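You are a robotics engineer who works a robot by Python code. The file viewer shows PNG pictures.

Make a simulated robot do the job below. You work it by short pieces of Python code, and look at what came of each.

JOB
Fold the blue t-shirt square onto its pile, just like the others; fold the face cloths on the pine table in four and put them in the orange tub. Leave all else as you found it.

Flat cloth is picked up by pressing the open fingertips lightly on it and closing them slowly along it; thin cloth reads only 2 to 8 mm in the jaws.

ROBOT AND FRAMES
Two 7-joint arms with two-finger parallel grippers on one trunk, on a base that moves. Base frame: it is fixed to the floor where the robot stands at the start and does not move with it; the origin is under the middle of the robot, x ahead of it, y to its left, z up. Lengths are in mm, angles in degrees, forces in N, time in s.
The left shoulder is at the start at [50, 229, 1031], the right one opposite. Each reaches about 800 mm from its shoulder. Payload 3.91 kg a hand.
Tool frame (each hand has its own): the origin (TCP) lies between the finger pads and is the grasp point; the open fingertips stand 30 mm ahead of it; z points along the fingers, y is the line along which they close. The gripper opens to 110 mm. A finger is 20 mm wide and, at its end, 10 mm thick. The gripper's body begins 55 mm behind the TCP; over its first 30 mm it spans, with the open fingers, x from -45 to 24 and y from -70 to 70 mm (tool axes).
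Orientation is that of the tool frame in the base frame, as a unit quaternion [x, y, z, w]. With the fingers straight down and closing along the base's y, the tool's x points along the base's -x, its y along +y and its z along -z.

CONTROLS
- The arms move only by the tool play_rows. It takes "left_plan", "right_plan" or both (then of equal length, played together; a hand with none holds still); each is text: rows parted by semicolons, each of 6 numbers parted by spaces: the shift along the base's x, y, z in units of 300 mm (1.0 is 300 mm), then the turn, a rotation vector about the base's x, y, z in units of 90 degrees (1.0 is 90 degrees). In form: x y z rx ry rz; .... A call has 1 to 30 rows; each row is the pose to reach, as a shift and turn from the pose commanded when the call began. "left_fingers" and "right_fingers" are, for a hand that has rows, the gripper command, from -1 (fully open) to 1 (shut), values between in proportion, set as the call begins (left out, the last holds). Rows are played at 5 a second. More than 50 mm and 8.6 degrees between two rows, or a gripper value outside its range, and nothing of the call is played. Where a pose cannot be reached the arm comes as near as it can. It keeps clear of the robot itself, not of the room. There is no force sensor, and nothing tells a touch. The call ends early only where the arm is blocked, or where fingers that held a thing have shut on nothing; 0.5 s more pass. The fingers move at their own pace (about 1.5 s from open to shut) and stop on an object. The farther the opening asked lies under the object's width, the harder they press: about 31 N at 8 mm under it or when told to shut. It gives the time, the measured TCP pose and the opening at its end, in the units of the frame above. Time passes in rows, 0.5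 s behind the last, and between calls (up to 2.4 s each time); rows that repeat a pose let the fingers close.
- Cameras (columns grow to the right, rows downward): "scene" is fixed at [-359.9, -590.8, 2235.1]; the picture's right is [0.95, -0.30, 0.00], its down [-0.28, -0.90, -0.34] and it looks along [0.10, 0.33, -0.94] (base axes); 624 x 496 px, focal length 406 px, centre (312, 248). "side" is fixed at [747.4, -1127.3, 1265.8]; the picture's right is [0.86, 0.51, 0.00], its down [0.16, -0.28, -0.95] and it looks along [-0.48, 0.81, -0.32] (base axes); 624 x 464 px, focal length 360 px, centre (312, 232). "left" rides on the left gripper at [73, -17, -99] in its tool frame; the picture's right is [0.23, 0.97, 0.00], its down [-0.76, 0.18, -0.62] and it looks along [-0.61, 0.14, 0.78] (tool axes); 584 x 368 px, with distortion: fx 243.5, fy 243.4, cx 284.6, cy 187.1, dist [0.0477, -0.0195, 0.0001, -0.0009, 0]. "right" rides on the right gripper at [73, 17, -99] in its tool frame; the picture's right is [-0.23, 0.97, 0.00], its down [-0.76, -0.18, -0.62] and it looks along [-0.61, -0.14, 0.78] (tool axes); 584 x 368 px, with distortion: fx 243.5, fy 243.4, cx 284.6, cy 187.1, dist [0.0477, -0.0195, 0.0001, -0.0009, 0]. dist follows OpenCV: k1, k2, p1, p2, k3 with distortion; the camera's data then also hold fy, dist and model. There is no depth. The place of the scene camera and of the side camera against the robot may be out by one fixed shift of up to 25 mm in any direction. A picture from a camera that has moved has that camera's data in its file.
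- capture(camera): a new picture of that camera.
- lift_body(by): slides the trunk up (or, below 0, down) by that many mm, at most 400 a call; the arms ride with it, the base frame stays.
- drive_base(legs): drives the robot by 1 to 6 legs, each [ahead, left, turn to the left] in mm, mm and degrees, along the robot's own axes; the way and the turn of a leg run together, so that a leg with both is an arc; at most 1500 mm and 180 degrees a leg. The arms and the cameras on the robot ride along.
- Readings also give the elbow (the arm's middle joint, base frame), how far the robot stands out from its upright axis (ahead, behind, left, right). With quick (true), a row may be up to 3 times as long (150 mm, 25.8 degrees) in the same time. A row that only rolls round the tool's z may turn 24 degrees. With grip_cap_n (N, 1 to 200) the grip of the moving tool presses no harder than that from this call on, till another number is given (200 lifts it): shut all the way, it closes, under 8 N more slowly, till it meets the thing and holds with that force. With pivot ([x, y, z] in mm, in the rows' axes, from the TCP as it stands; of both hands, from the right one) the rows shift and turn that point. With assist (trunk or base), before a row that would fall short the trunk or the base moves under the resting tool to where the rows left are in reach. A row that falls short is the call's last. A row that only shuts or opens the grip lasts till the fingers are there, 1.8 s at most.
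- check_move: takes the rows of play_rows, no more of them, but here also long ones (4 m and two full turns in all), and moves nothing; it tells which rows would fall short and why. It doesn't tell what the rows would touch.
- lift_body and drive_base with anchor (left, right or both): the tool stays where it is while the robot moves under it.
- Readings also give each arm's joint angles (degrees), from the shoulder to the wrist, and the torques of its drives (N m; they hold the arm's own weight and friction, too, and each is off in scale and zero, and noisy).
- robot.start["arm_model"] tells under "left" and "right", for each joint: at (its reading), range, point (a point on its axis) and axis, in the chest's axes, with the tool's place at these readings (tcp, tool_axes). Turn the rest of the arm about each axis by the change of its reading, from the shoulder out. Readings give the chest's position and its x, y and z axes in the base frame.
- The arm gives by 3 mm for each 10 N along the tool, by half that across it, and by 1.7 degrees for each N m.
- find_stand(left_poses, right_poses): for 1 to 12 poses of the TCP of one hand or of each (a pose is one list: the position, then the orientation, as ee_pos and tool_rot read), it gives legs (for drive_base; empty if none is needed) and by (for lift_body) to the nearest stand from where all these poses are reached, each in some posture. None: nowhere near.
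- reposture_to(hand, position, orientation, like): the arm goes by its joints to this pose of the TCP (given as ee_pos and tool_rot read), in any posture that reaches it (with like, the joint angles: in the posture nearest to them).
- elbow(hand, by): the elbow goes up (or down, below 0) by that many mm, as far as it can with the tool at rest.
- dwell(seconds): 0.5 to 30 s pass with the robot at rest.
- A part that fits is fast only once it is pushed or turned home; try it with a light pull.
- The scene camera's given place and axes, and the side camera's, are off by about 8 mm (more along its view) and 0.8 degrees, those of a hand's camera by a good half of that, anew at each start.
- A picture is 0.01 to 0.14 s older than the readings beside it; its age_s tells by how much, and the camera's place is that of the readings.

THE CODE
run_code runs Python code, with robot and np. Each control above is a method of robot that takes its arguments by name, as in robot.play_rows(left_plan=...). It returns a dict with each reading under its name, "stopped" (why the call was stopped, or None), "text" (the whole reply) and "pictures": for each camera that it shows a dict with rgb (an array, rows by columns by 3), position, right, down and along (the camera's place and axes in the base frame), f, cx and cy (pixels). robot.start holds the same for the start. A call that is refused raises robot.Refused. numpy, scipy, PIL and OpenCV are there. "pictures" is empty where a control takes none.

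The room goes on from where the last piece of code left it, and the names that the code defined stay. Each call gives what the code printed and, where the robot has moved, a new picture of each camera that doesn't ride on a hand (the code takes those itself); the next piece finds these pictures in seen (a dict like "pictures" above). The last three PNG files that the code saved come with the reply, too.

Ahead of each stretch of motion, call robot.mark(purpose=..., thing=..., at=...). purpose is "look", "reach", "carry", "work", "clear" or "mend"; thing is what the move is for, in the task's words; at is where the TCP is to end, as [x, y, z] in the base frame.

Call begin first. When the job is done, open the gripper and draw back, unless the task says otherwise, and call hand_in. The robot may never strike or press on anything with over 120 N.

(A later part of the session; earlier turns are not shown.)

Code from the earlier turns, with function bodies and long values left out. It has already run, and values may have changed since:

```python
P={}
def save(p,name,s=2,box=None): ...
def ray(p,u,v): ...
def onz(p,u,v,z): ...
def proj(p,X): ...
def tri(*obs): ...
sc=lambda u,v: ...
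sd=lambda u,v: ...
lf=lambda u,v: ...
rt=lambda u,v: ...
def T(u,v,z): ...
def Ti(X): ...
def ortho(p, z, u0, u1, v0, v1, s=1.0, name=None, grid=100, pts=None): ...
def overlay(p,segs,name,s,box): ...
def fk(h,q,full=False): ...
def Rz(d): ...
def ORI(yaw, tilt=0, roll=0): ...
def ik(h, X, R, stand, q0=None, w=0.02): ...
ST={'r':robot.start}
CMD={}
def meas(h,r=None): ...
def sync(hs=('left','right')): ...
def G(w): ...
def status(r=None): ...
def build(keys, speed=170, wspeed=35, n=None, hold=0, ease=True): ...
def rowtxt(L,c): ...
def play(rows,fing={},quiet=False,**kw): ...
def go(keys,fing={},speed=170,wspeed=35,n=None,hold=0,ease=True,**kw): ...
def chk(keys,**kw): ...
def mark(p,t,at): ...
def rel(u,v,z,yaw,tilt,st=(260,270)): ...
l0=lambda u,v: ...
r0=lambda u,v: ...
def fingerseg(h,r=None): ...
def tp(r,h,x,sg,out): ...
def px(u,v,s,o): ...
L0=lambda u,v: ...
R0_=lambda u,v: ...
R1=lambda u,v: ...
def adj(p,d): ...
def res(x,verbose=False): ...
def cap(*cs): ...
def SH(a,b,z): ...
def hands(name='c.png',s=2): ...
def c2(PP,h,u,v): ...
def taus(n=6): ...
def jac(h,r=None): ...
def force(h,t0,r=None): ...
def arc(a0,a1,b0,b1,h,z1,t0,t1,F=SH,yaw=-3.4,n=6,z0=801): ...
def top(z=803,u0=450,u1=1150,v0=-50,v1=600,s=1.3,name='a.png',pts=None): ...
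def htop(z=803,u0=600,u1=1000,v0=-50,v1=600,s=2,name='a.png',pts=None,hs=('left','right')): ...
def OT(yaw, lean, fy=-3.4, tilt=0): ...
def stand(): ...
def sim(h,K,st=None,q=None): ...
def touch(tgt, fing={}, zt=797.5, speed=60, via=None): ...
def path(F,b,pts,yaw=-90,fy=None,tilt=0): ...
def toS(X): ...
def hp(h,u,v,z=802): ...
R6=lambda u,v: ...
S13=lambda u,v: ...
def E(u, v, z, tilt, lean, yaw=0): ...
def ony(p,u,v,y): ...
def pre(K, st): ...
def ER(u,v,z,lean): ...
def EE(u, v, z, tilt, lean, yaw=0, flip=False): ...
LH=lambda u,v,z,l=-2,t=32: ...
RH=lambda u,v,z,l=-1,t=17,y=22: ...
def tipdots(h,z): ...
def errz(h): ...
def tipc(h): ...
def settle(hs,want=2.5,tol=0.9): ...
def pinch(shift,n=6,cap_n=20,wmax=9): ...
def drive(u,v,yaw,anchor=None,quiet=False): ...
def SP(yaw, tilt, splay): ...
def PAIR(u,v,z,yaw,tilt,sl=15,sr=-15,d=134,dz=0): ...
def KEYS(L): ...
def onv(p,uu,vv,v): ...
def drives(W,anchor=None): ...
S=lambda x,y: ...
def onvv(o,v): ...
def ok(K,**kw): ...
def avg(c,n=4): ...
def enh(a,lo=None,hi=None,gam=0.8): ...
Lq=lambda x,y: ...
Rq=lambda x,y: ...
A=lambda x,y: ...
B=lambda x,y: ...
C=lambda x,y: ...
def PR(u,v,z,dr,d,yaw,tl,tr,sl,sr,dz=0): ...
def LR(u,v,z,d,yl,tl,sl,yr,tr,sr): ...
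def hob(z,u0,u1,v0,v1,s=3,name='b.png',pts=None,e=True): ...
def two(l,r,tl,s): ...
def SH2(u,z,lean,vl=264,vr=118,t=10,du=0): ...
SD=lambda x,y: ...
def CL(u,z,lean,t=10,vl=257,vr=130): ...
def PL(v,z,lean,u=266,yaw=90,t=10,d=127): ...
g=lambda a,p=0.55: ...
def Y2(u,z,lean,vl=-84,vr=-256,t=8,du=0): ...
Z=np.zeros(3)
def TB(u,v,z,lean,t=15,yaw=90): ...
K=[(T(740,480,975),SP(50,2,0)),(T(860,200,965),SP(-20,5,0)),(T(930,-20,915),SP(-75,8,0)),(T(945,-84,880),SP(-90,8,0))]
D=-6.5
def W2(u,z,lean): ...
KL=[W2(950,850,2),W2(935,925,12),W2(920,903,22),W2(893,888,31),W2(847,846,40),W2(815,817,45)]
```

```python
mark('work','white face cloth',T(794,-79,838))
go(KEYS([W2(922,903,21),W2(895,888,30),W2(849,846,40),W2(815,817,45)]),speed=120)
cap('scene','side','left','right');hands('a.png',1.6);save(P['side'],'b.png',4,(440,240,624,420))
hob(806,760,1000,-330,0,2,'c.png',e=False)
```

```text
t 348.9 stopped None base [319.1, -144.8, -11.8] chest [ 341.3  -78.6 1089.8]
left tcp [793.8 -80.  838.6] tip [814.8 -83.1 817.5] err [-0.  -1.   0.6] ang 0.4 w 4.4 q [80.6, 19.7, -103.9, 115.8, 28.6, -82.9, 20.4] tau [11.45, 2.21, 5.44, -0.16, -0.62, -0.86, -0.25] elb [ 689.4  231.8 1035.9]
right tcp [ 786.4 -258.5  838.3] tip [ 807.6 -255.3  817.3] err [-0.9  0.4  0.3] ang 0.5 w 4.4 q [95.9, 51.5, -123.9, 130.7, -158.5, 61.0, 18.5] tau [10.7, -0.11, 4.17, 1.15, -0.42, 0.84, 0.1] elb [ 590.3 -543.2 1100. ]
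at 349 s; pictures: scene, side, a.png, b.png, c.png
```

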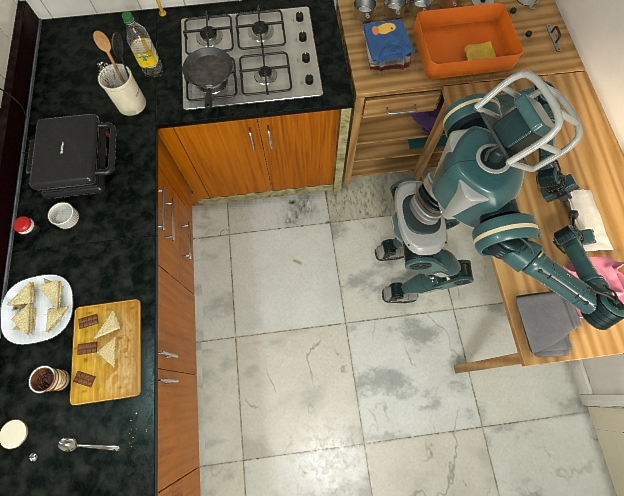

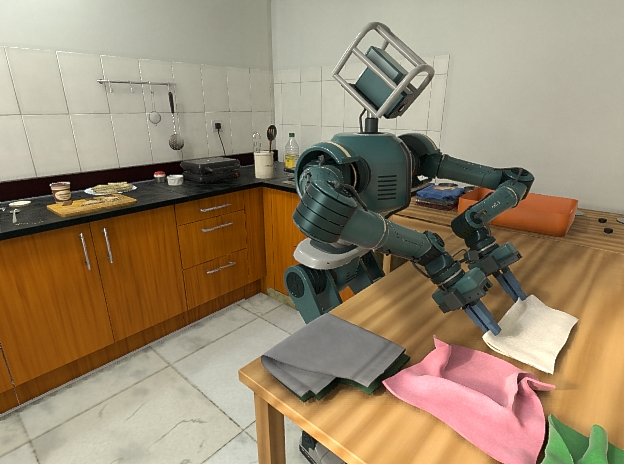

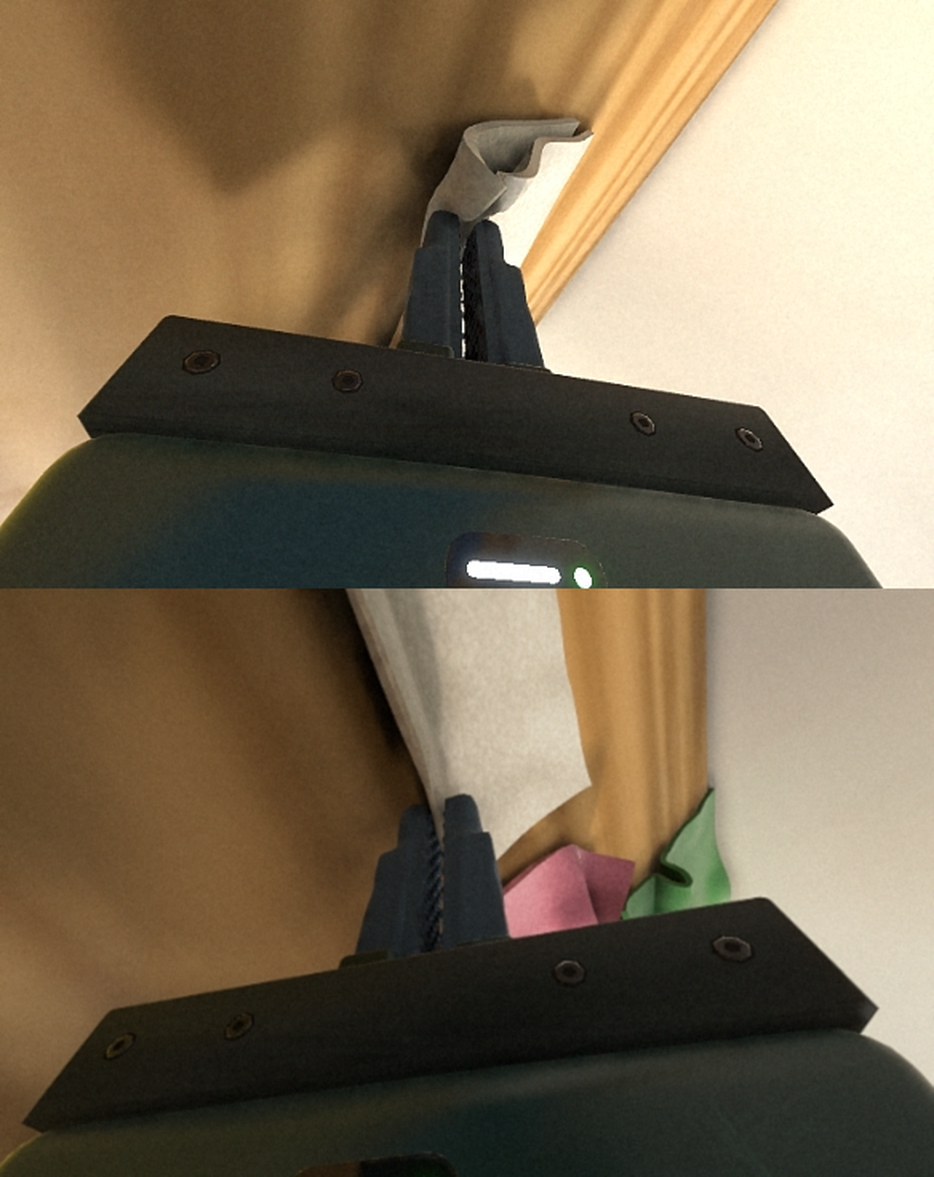

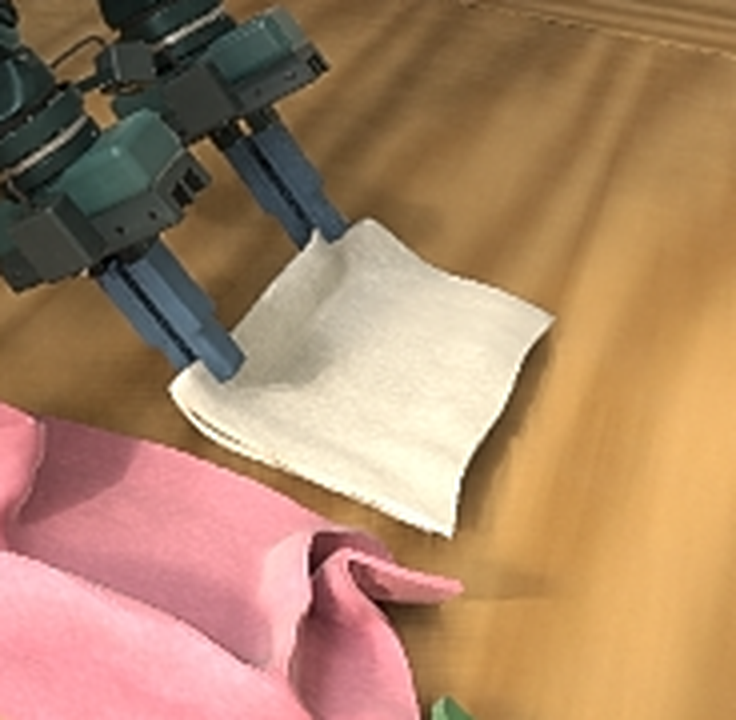

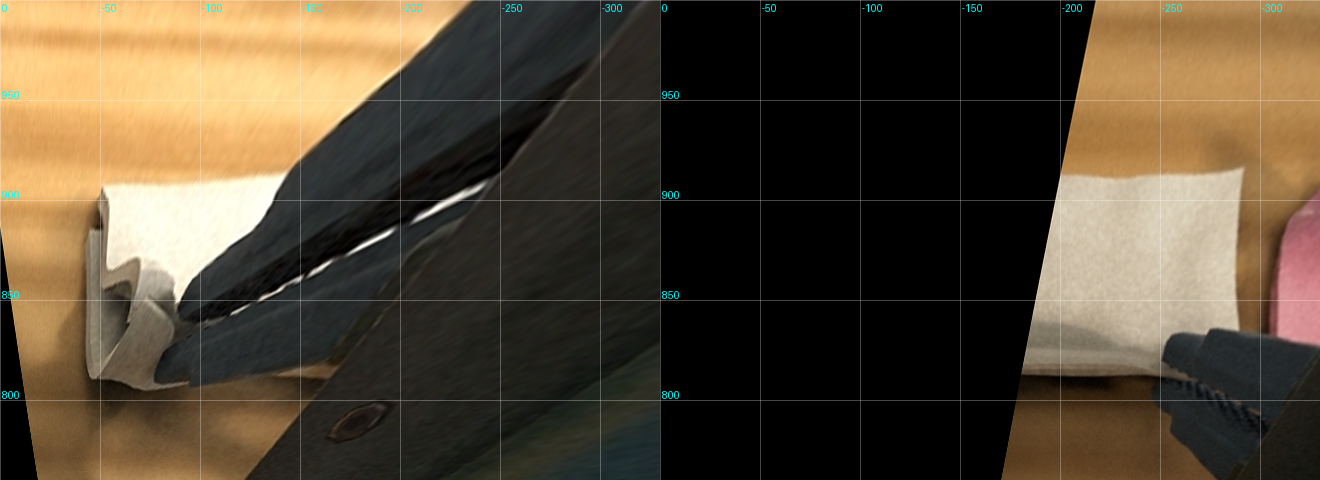

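```python
K1=KEYS([W2(790,840,41)])
K2={'left':[(T(795,-95,880),SP(-75,8,-25)),(T(835,-140,895),SP(-35,6,-8)),(T(872,-168,865),SP(0,4,0))],
    'right':[(T(790,-275,885),SP(-90,-8,-25)),(T(850,-345,935),SP(-90,-4,-8)),(T(900,-410,955),SP(-90,0,0))]}
if ok({h:K1[h]+K2[h] for h in K1}):
    mark('clear','white face cloth',T(770,-79,862))
    go(KEYS([W2(814,817.5,45)]),{'left':20,'right':20},n=1,quiet=True)
    go(K1,n=2,quiet=True)
    mark('reach','white face cloth',T(870,-168,895))
    go(K2,{'left':52,'right':40},speed=200,wspeed=42)
cap('scene','side','left','right');hands('a.png',1.6);save(P['side'],'b.png',4,(440,240,624,420))
hob(806,680,1150,-680,0,1.4,'c.png',e=False)
```

```text
every row is in reach
t 354.2 stopped None base [319.1, -144.8, -11.8] chest [ 341.3  -78.7 1087.9]
left tcp [ 869.9 -168.4  895.6] tip [ 872.  -168.3  865.7] err [ 0.  -0.4  0.7] ang 0.2 w 52.4 q [81.6, -8.2, -74.9, 54.2, 70.1, -96.3, 60.3] tau [15.08, 0.21, 4.92, 1.34, 0.02, -0.07, -0.23] elb [ 695.1   82.1 1049.2]
right tcp [ 899.9 -410.8  985.3] tip [ 900.  -410.7  955.3] err [-0.1 -0.8  0.3] ang 0.3 w 40.5 q [114.2, 41.2, -116.7, 67.8, -69.4, 87.5, -68.9] tau [14.21, -3.78, 4.64, -0.83, 0.11, 0.05, 0.02] elb [ 613.1 -502.1 1180. ]
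at 354 s; pictures: scene, side, a.png, b.png, c.png
```

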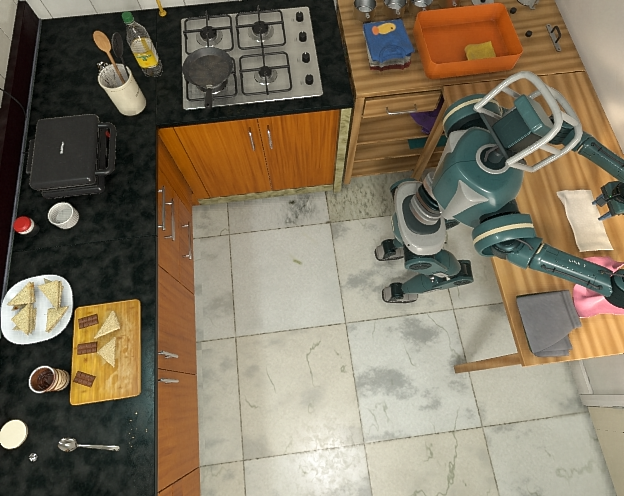

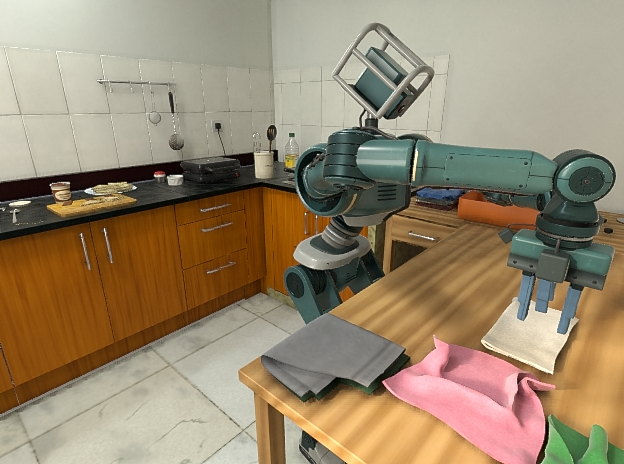

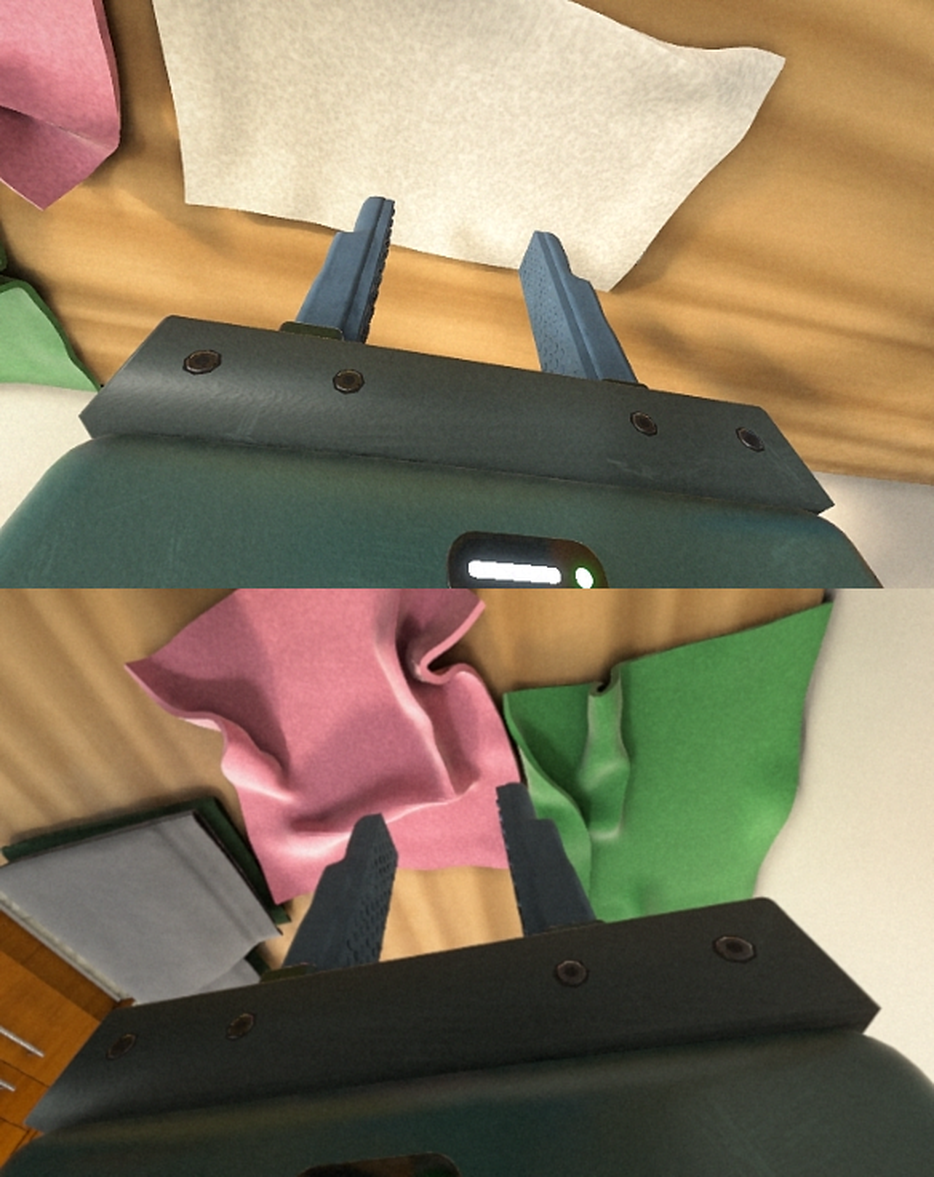

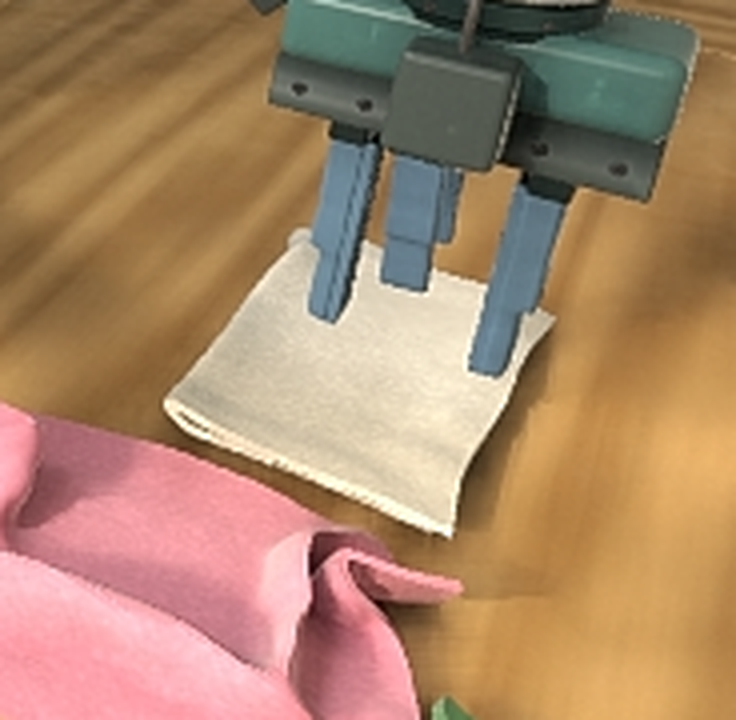

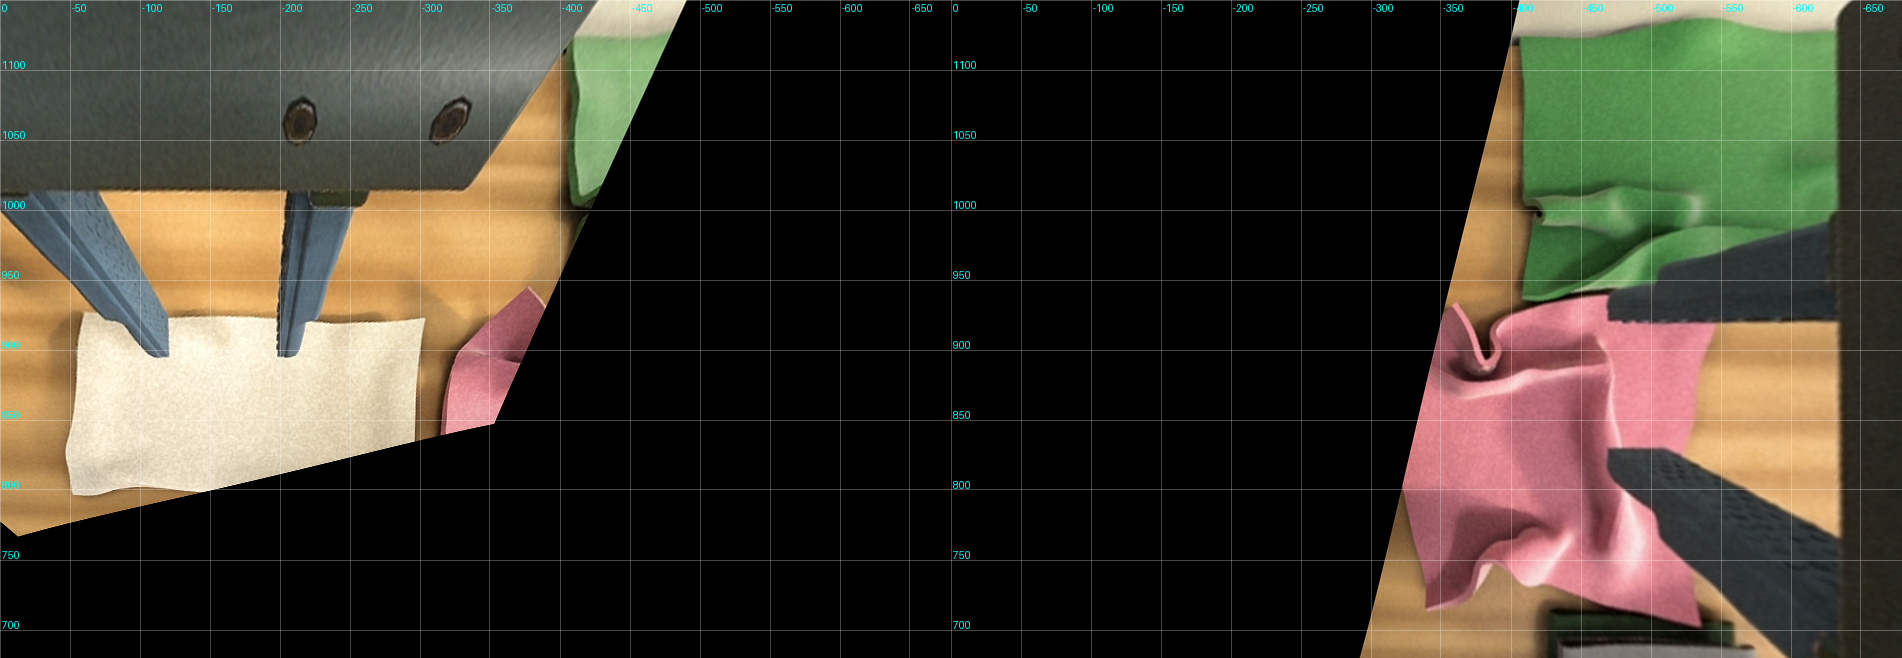

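```python
KC=[(T(868,-171,870),SP(0,4,0)),(T(865,-140,945),SP(3,4,0)),(T(800,150,1005),SP(35,4,0)),(T(590,470,1030),SP(75,4,-8)),TB(485,630,1022,-14,4),TB(476,642,965,-16,4)]
KB=[TB(466,642,918,-21,4),TB(478,642,898,-26,4),TB(503,642,884,-31,4),TB(540,642,850,-35,4),TB(565,642,823,-36,4)]
if ok({'left':[(T(869,-171,802),SP(0,4,0))]+KC+KB}):
    mark('reach','white face cloth',T(867,-171,833))
    go({'left':[(T(869,-171,830),SP(0,4,0)),(T(869,-171,801.5),SP(0,4,0))]},speed=110,quiet=True);print(errz('left'))
    settle(['left'],2.5,1.0)
    cap('left');ortho(P['left'],806,760,960,-330,-20,2,'c.png',50)
    mark('work','white face cloth',T(867,-171,833))
    pinch({'left':np.array([0,0,-0.5])},n=5,cap_n=20,wmax=14)
    cap('scene','side','left');save(P['left'],'a.png',1.8);save(P['side'],'b.png',4,(440,240,624,420))
sim('left',KC+KB)
```

```text
left hand would fall short: row 18, 19, 20, 21, 22, 23, 24, 25, 26, 27, 28, 29, 30 (row 18: joint 1, 3, 6 at its end (1 is at the shoulder); short by 67.0 mm and 7.0 degrees; another posture of the arm reaches the last pose; with assist the robot looks for a place from which the rows are in reach)
left [ 868. -171.  870.] [ 82.  -8. -75.  55.  70. -97.  61.] 0.0 0.0 [ 695.3   82.2 1049.9]
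left [ 865. -140.  945.] [  88.   -3.  -70.   61.   74. -105.   65.] 0.0 0.0 [ 702.3  108.5 1083.4]
left [ 800.  150. 1005.] [  93.   47.  -68.  102.   93. -113.   90.] 0.0 0.0 [ 620.9  361.5 1105.4]
left [ 590.  470. 1030.] [  54.  111.  -36.  105.  101. -113.   77.] 0.0 0.0 [ 328.3  444.7 1158.5]
left [ 485.  630. 1022.] [  52.  117.  -49.   75.   93. -109.   53.] 0.0 0.0 [ 305.6  433.5 1177.3]
left [476. 642. 965.] [  54.  117.  -60.   76.   93. -101.   53.] 0.0 0.0 [ 304.9  435.8 1168.7]
left [466. 642. 918.] [ 53. 115. -68.  77.  92. -96.  56.] 0.0 0.0 [ 313.2  440.  1162.3]
left [478. 642. 898.] [ 50. 109. -67.  74.  89. -99.  58.] 0.0 0.0 [ 338.7  449.2 1148. ]
left [503. 642. 884.] [  49.  101.  -63.   68.   83. -104.   59.] 0.0 0.0 [ 374.1  457.7 1121.6]
left [540. 642. 850.] [  51.   89.  -62.   57.   74. -108.   58.] 0.0 0.0 [ 423.7  458.7 1079.6]
left [565. 642. 823.] [  53.   81.  -63.   48.   69. -108.   57.] 0.0 0.0 [ 457.9  451.8 1054.8]
at 354 s; pictures: scene, side
```

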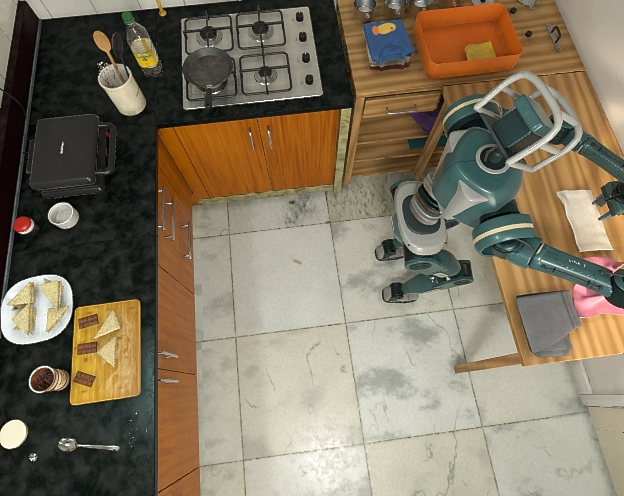

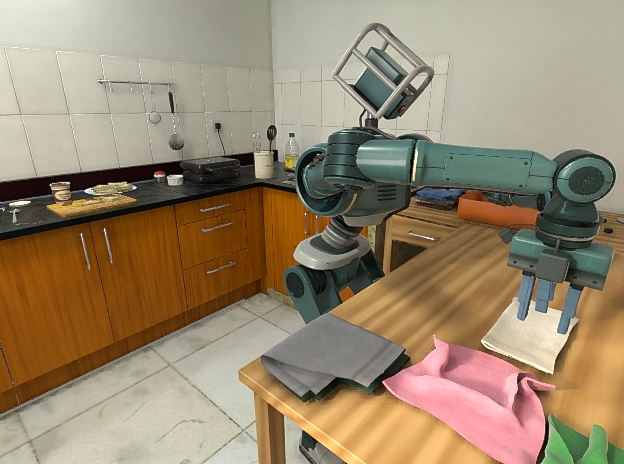

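```python
P0=[(T(869,-171,802),SP(0,4,0)),(T(868,-171,870),SP(0,4,0)),(T(865,-140,945),SP(3,4,0))]
cands={
'a':[(T(800,150,1005),SP(35,4,5)),(T(720,470,1022),SP(75,4,12)),TB(640,630,1012,10,4),TB(530,642,985,-5,4),TB(476,642,950,-16,4)],
'b':[(T(780,150,1000),SP(35,4,5)),(T(620,470,1018),SP(75,4,10)),TB(520,635,1008,5,4),TB(476,642,955,-12,4)],
'c':[(T(780,150,1000),SP(35,4,5)),(T(640,470,1015),SP(75,4,0)),TB(560,635,1005,-5,4),TB(480,642,955,-16,4)],
}
for k,c in cands.items(): print(k);ok({'left':P0+c+KB})
```

```text
a
every row is in reach
b
every row is in reach
c
every row is in reach
at 354 s; pictures: scene, side
```

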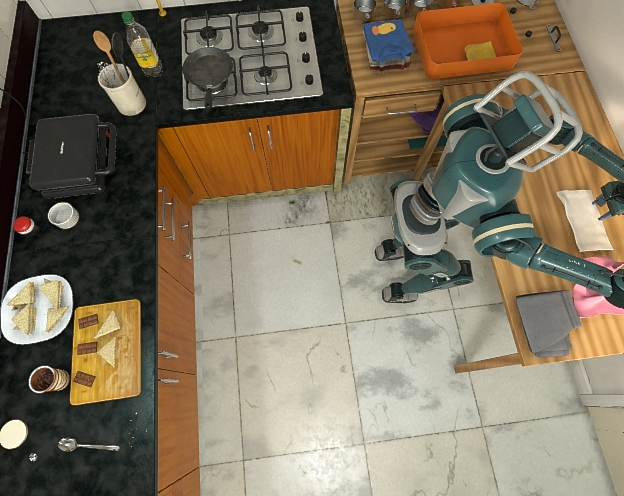

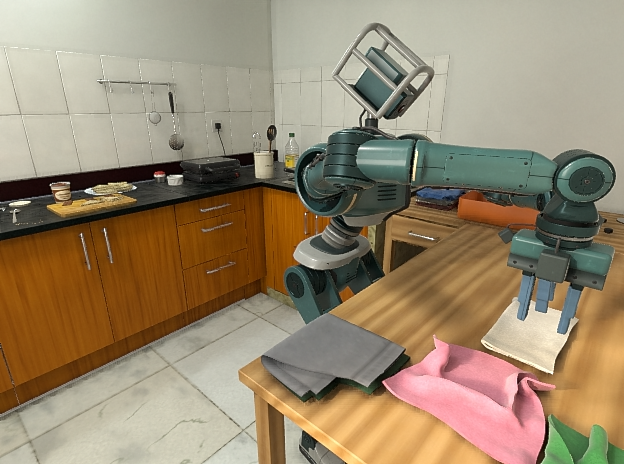

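```python
mark('reach','white face cloth',T(867,-171,833))
go({'left':[(T(869,-171,830),SP(0,4,0)),(T(869,-171,801.5),SP(0,4,0))]},speed=110,quiet=True);print(errz('left'))
settle(['left'],2.5,1.0)
cap('left');ortho(P['left'],806,760,960,-330,-20,2,'c.png',50)
mark('work','white face cloth',T(867,-171,833))
pinch({'left':np.array([0,0,-0.5])},n=5,cap_n=20,wmax=14)
cap('scene','side','left');save(P['left'],'a.png',1.8);save(P['side'],'b.png',4,(440,240,624,420))
```

```text
2.3730784922051953
press {'left': np.float64(2.4)}
w {'left': 10.5} 358.8
at 359 s; pictures: scene, side, c.png, a.png, b.png
```

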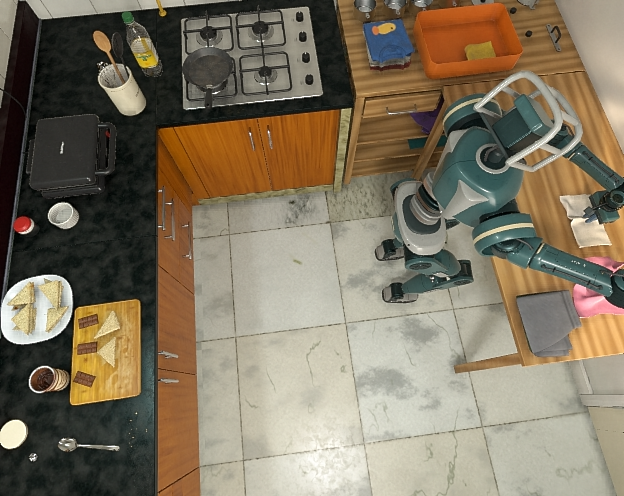

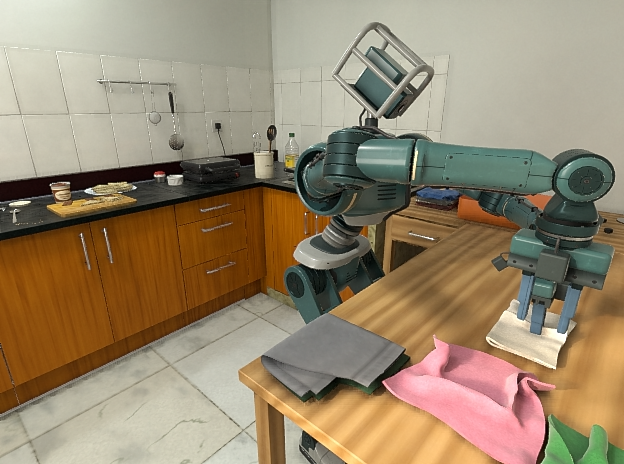

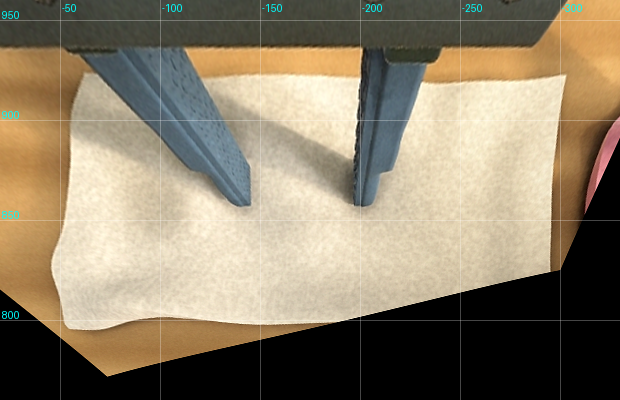

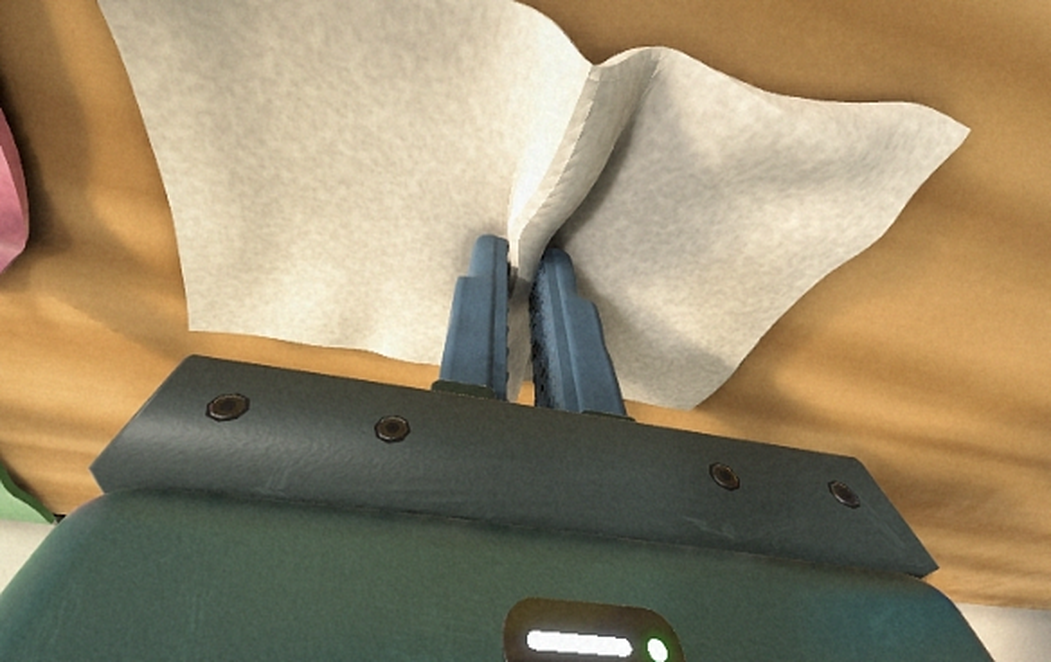

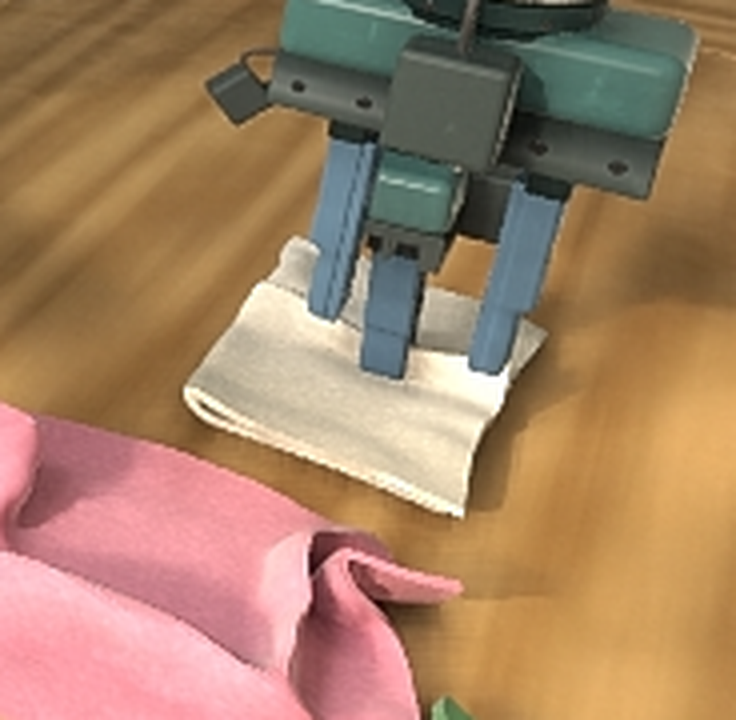

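```python
mark('carry','white face cloth',T(485,640,990))
go({'left':[(T(868,-171,870),SP(0,4,0)),(T(862,-140,945),SP(3,4,0))]},speed=140,quiet=True)
print(ST['r']['left_grip_width'])
cap('side','left');save(P['left'],'c.png',1.5)
K=[(T(780,150,1000),SP(35,4,5)),(T(640,470,1018),SP(75,4,0)),TB(555,635,1010,-5,4),TB(485,642,962,-15,4)]
if ST['r']['left_grip_width']>6 and ok({'left':K+KB}):
    go({'left':K},speed=260,wspeed=45)
    cap('scene','left');save(P['left'],'a.png',2);save(P['scene'],'b.png',5,(380,0,560,110))
```

```text
9.9
every row is in reach
t 367.7 stopped None base [319.0, -144.8, -11.8] chest [ 341.4  -78.6 1087.9]
left tcp [493.1 640.1 990.3] tip [485.4 642.  961.4] err [ 0.4  0.1 -0.6] ang 0.1 w 9.5 q [47.6, 117.3, -58.8, 75.4, 97.4, -97.1, 53.5] tau [0.16, 10.04, 6.09, -2.65, -0.19, -0.44, -0.24] elb [ 311.8  434.5 1181. ]
right tcp [ 900.  -410.8  985. ] tip [ 900.1 -410.7  955. ] err [ 0.  -0.8  0. ] ang 0.3 w 40.5 q [114.2, 41.1, -116.9, 67.8, -69.3, 87.4, -68.9] tau [14.74, -3.33, 4.87, -0.96, 0.13, 0.08, 0.08] elb [ 613.2 -502.3 1180.1]
at 368 s; pictures: scene, side, c.png, a.png, b.png
```

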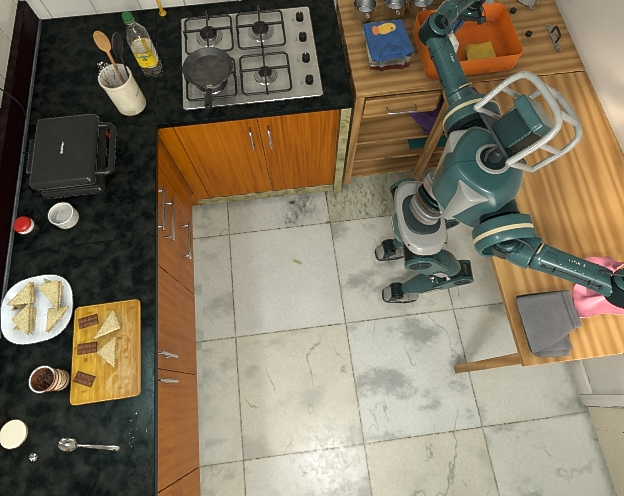

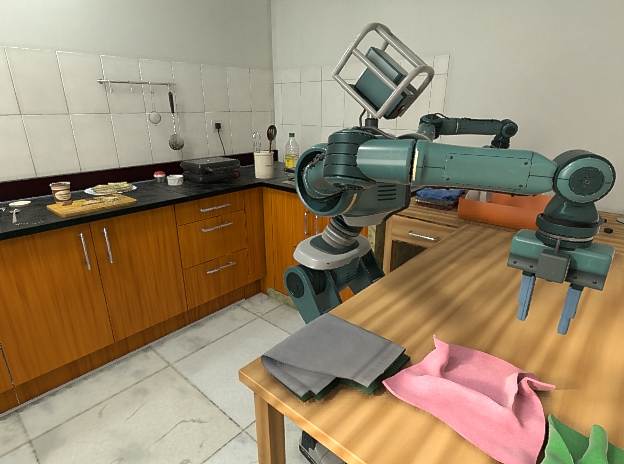

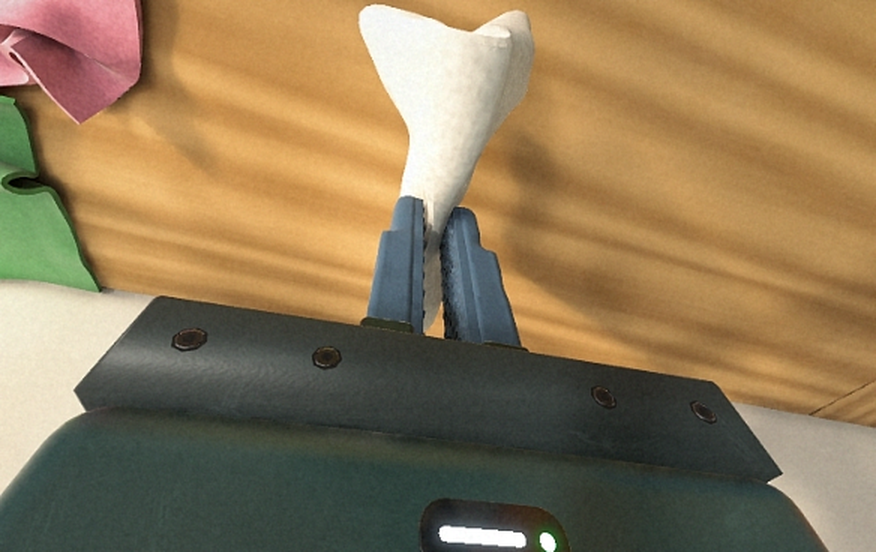

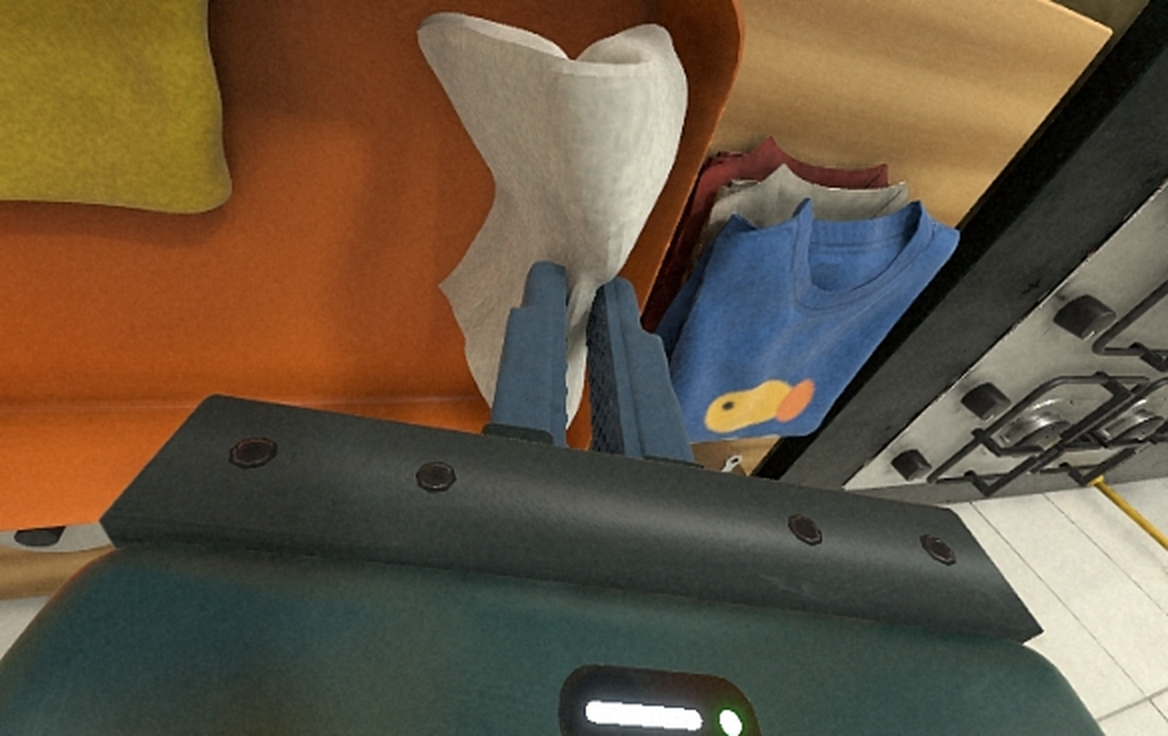

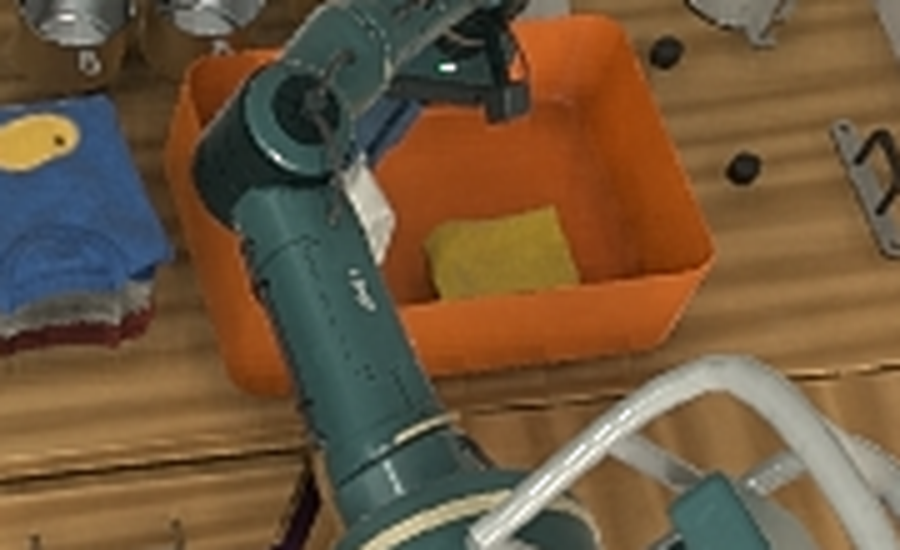

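```python
KB=[TB(464,645,920,-23,3),TB(477,645,899,-28,2),TB(503,645,884,-31,2),TB(541,645,850,-32,1),TB(566,645,824,-32,1)]
if ok({'left':KB},speed=120):
    mark('carry','white face cloth',T(582,645,849))
    go({'left':KB},speed=120)
cap('scene','side','left');save(P['left'],'a.png',2);save(P['scene'],'b.png',6,(400,0,560,100))
ortho(P['left'],818,400,760,540,860,2.2,'c.png',50);
```

```text
every row is in reach
t 372.6 stopped None base [319.1, -144.8, -11.8] chest [ 341.3  -78.6 1087.9]
left tcp [581.8 644.  849.1] tip [565.9 644.6 823.7] err [-0.1 -0.5 -0.3] ang 0.2 w 9.5 q [43.0, 81.0, -47.9, 47.4, 68.5, -107.8, 53.0] tau [5.41, 11.99, 4.08, -0.15, -0.14, -0.48, -0.22] elb [ 452.   452.7 1051.1]
right tcp [ 899.9 -410.8  985. ] tip [ 900.  -410.7  955. ] err [-0.1 -0.8  0. ] ang 0.3 w 40.5 q [114.2, 41.1, -116.9, 67.8, -69.3, 87.4, -68.9] tau [13.87, -3.73, 4.93, -1.21, 0.13, 0.13, 0.03] elb [ 613.2 -502.3 1180.1]
at 373 s; pictures: scene, side, a.png, b.png, c.png
```

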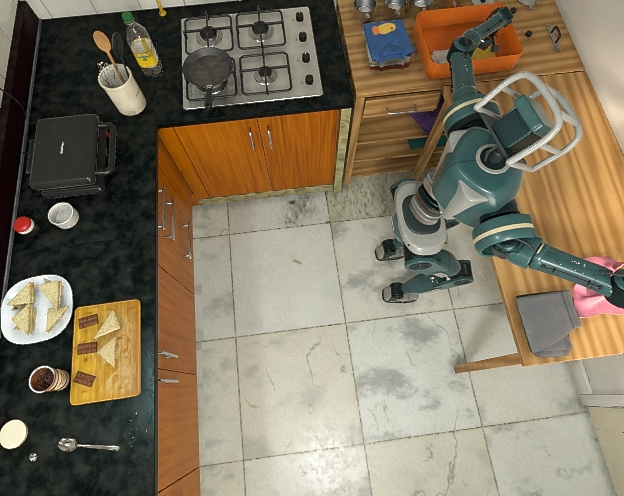

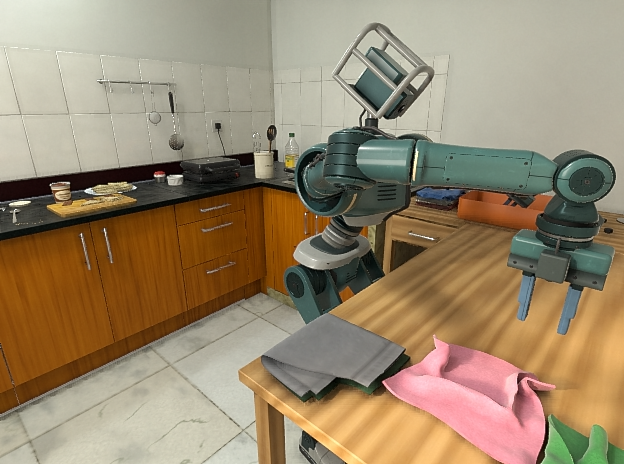

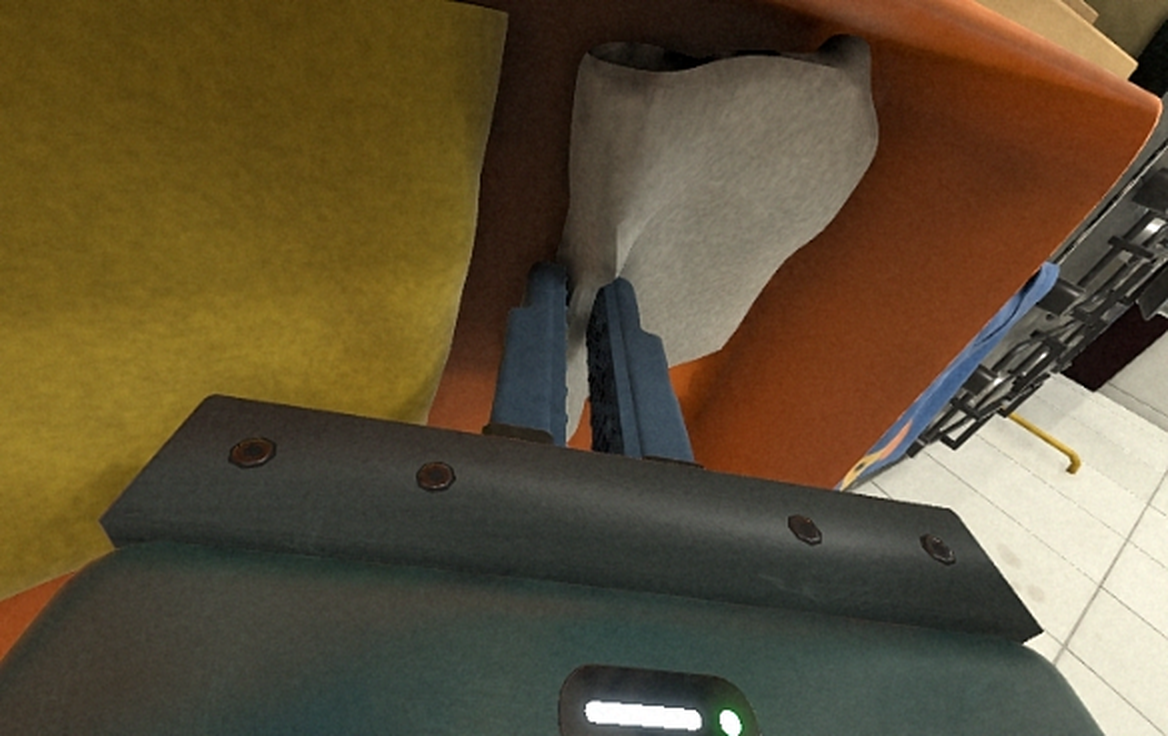

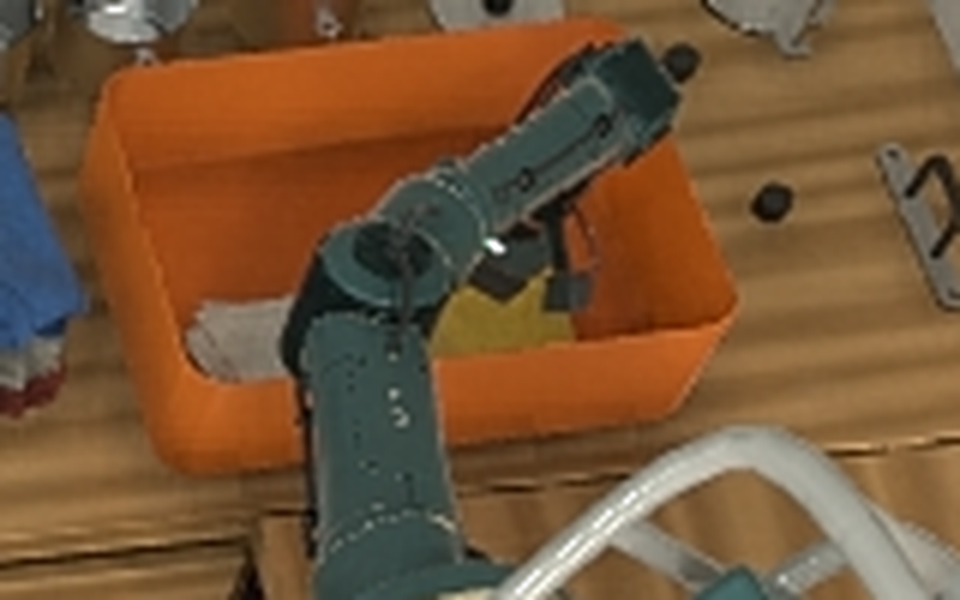

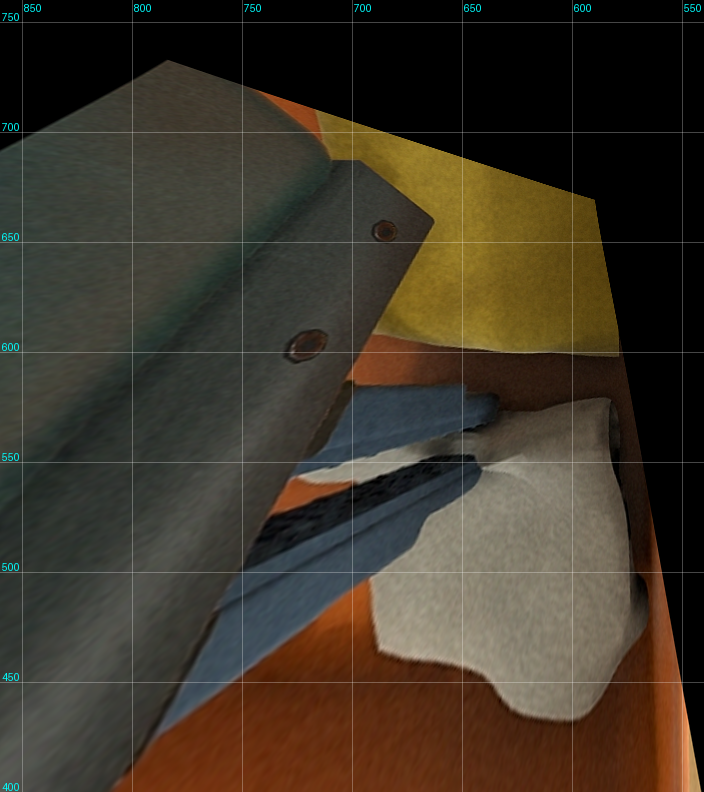

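```python
go({'left':[TB(571,654,824,-32,1)]},n=2,quiet=True)
mark('clear','white face cloth',T(545,630,985))
go({'left':[TB(572,654,826,-32,1)]},{'left':28},n=2,quiet=True)
K=[TB(588,654,850,-30,1),TB(580,648,895,-18,0),TB(540,630,950,-2,0,85)]
if ok({'left':K}): go({'left':K},speed=170)
cap('scene','side');p=avg('left',4);save(np.clip((p['rgb']/255)**0.8*1.1,0,1)*255,'a.png',2);save(P['scene'],'b.png',6,(400,0,560,100))
ortho(P['left'],818,400,780,540,860,2.2,'c.png',50);
```

```text
every row is in reach
t 376.1 stopped None base [319.1, -144.8, -11.8] chest [ 341.2  -78.7 1089.2]
left tcp [541.2 629.6 980.3] tip [540.  629.7 950.3] err [ 0.2 -0.3  0.3] ang 0.3 w 28.6 q [54.3, 114.1, -60.0, 74.4, 102.6, -92.4, 49.9] tau [1.4, 9.35, 5.73, -1.63, 0.16, -0.07, -0.22] elb [ 314.7  441.1 1162.1]
right tcp [ 900.  -410.8  984.9] tip [ 900.1 -410.7  954.9] err [ 0.  -0.8 -0.1] ang 0.3 w 40.5 q [114.1, 41.2, -116.9, 67.9, -69.4, 87.2, -68.8] tau [14.56, -3.18, 4.23, -1.63, 0.11, 0.06, 0.05] elb [ 613.1 -502.2 1181. ]
at 376 s; pictures: scene, side, a.png, b.png, c.png
```

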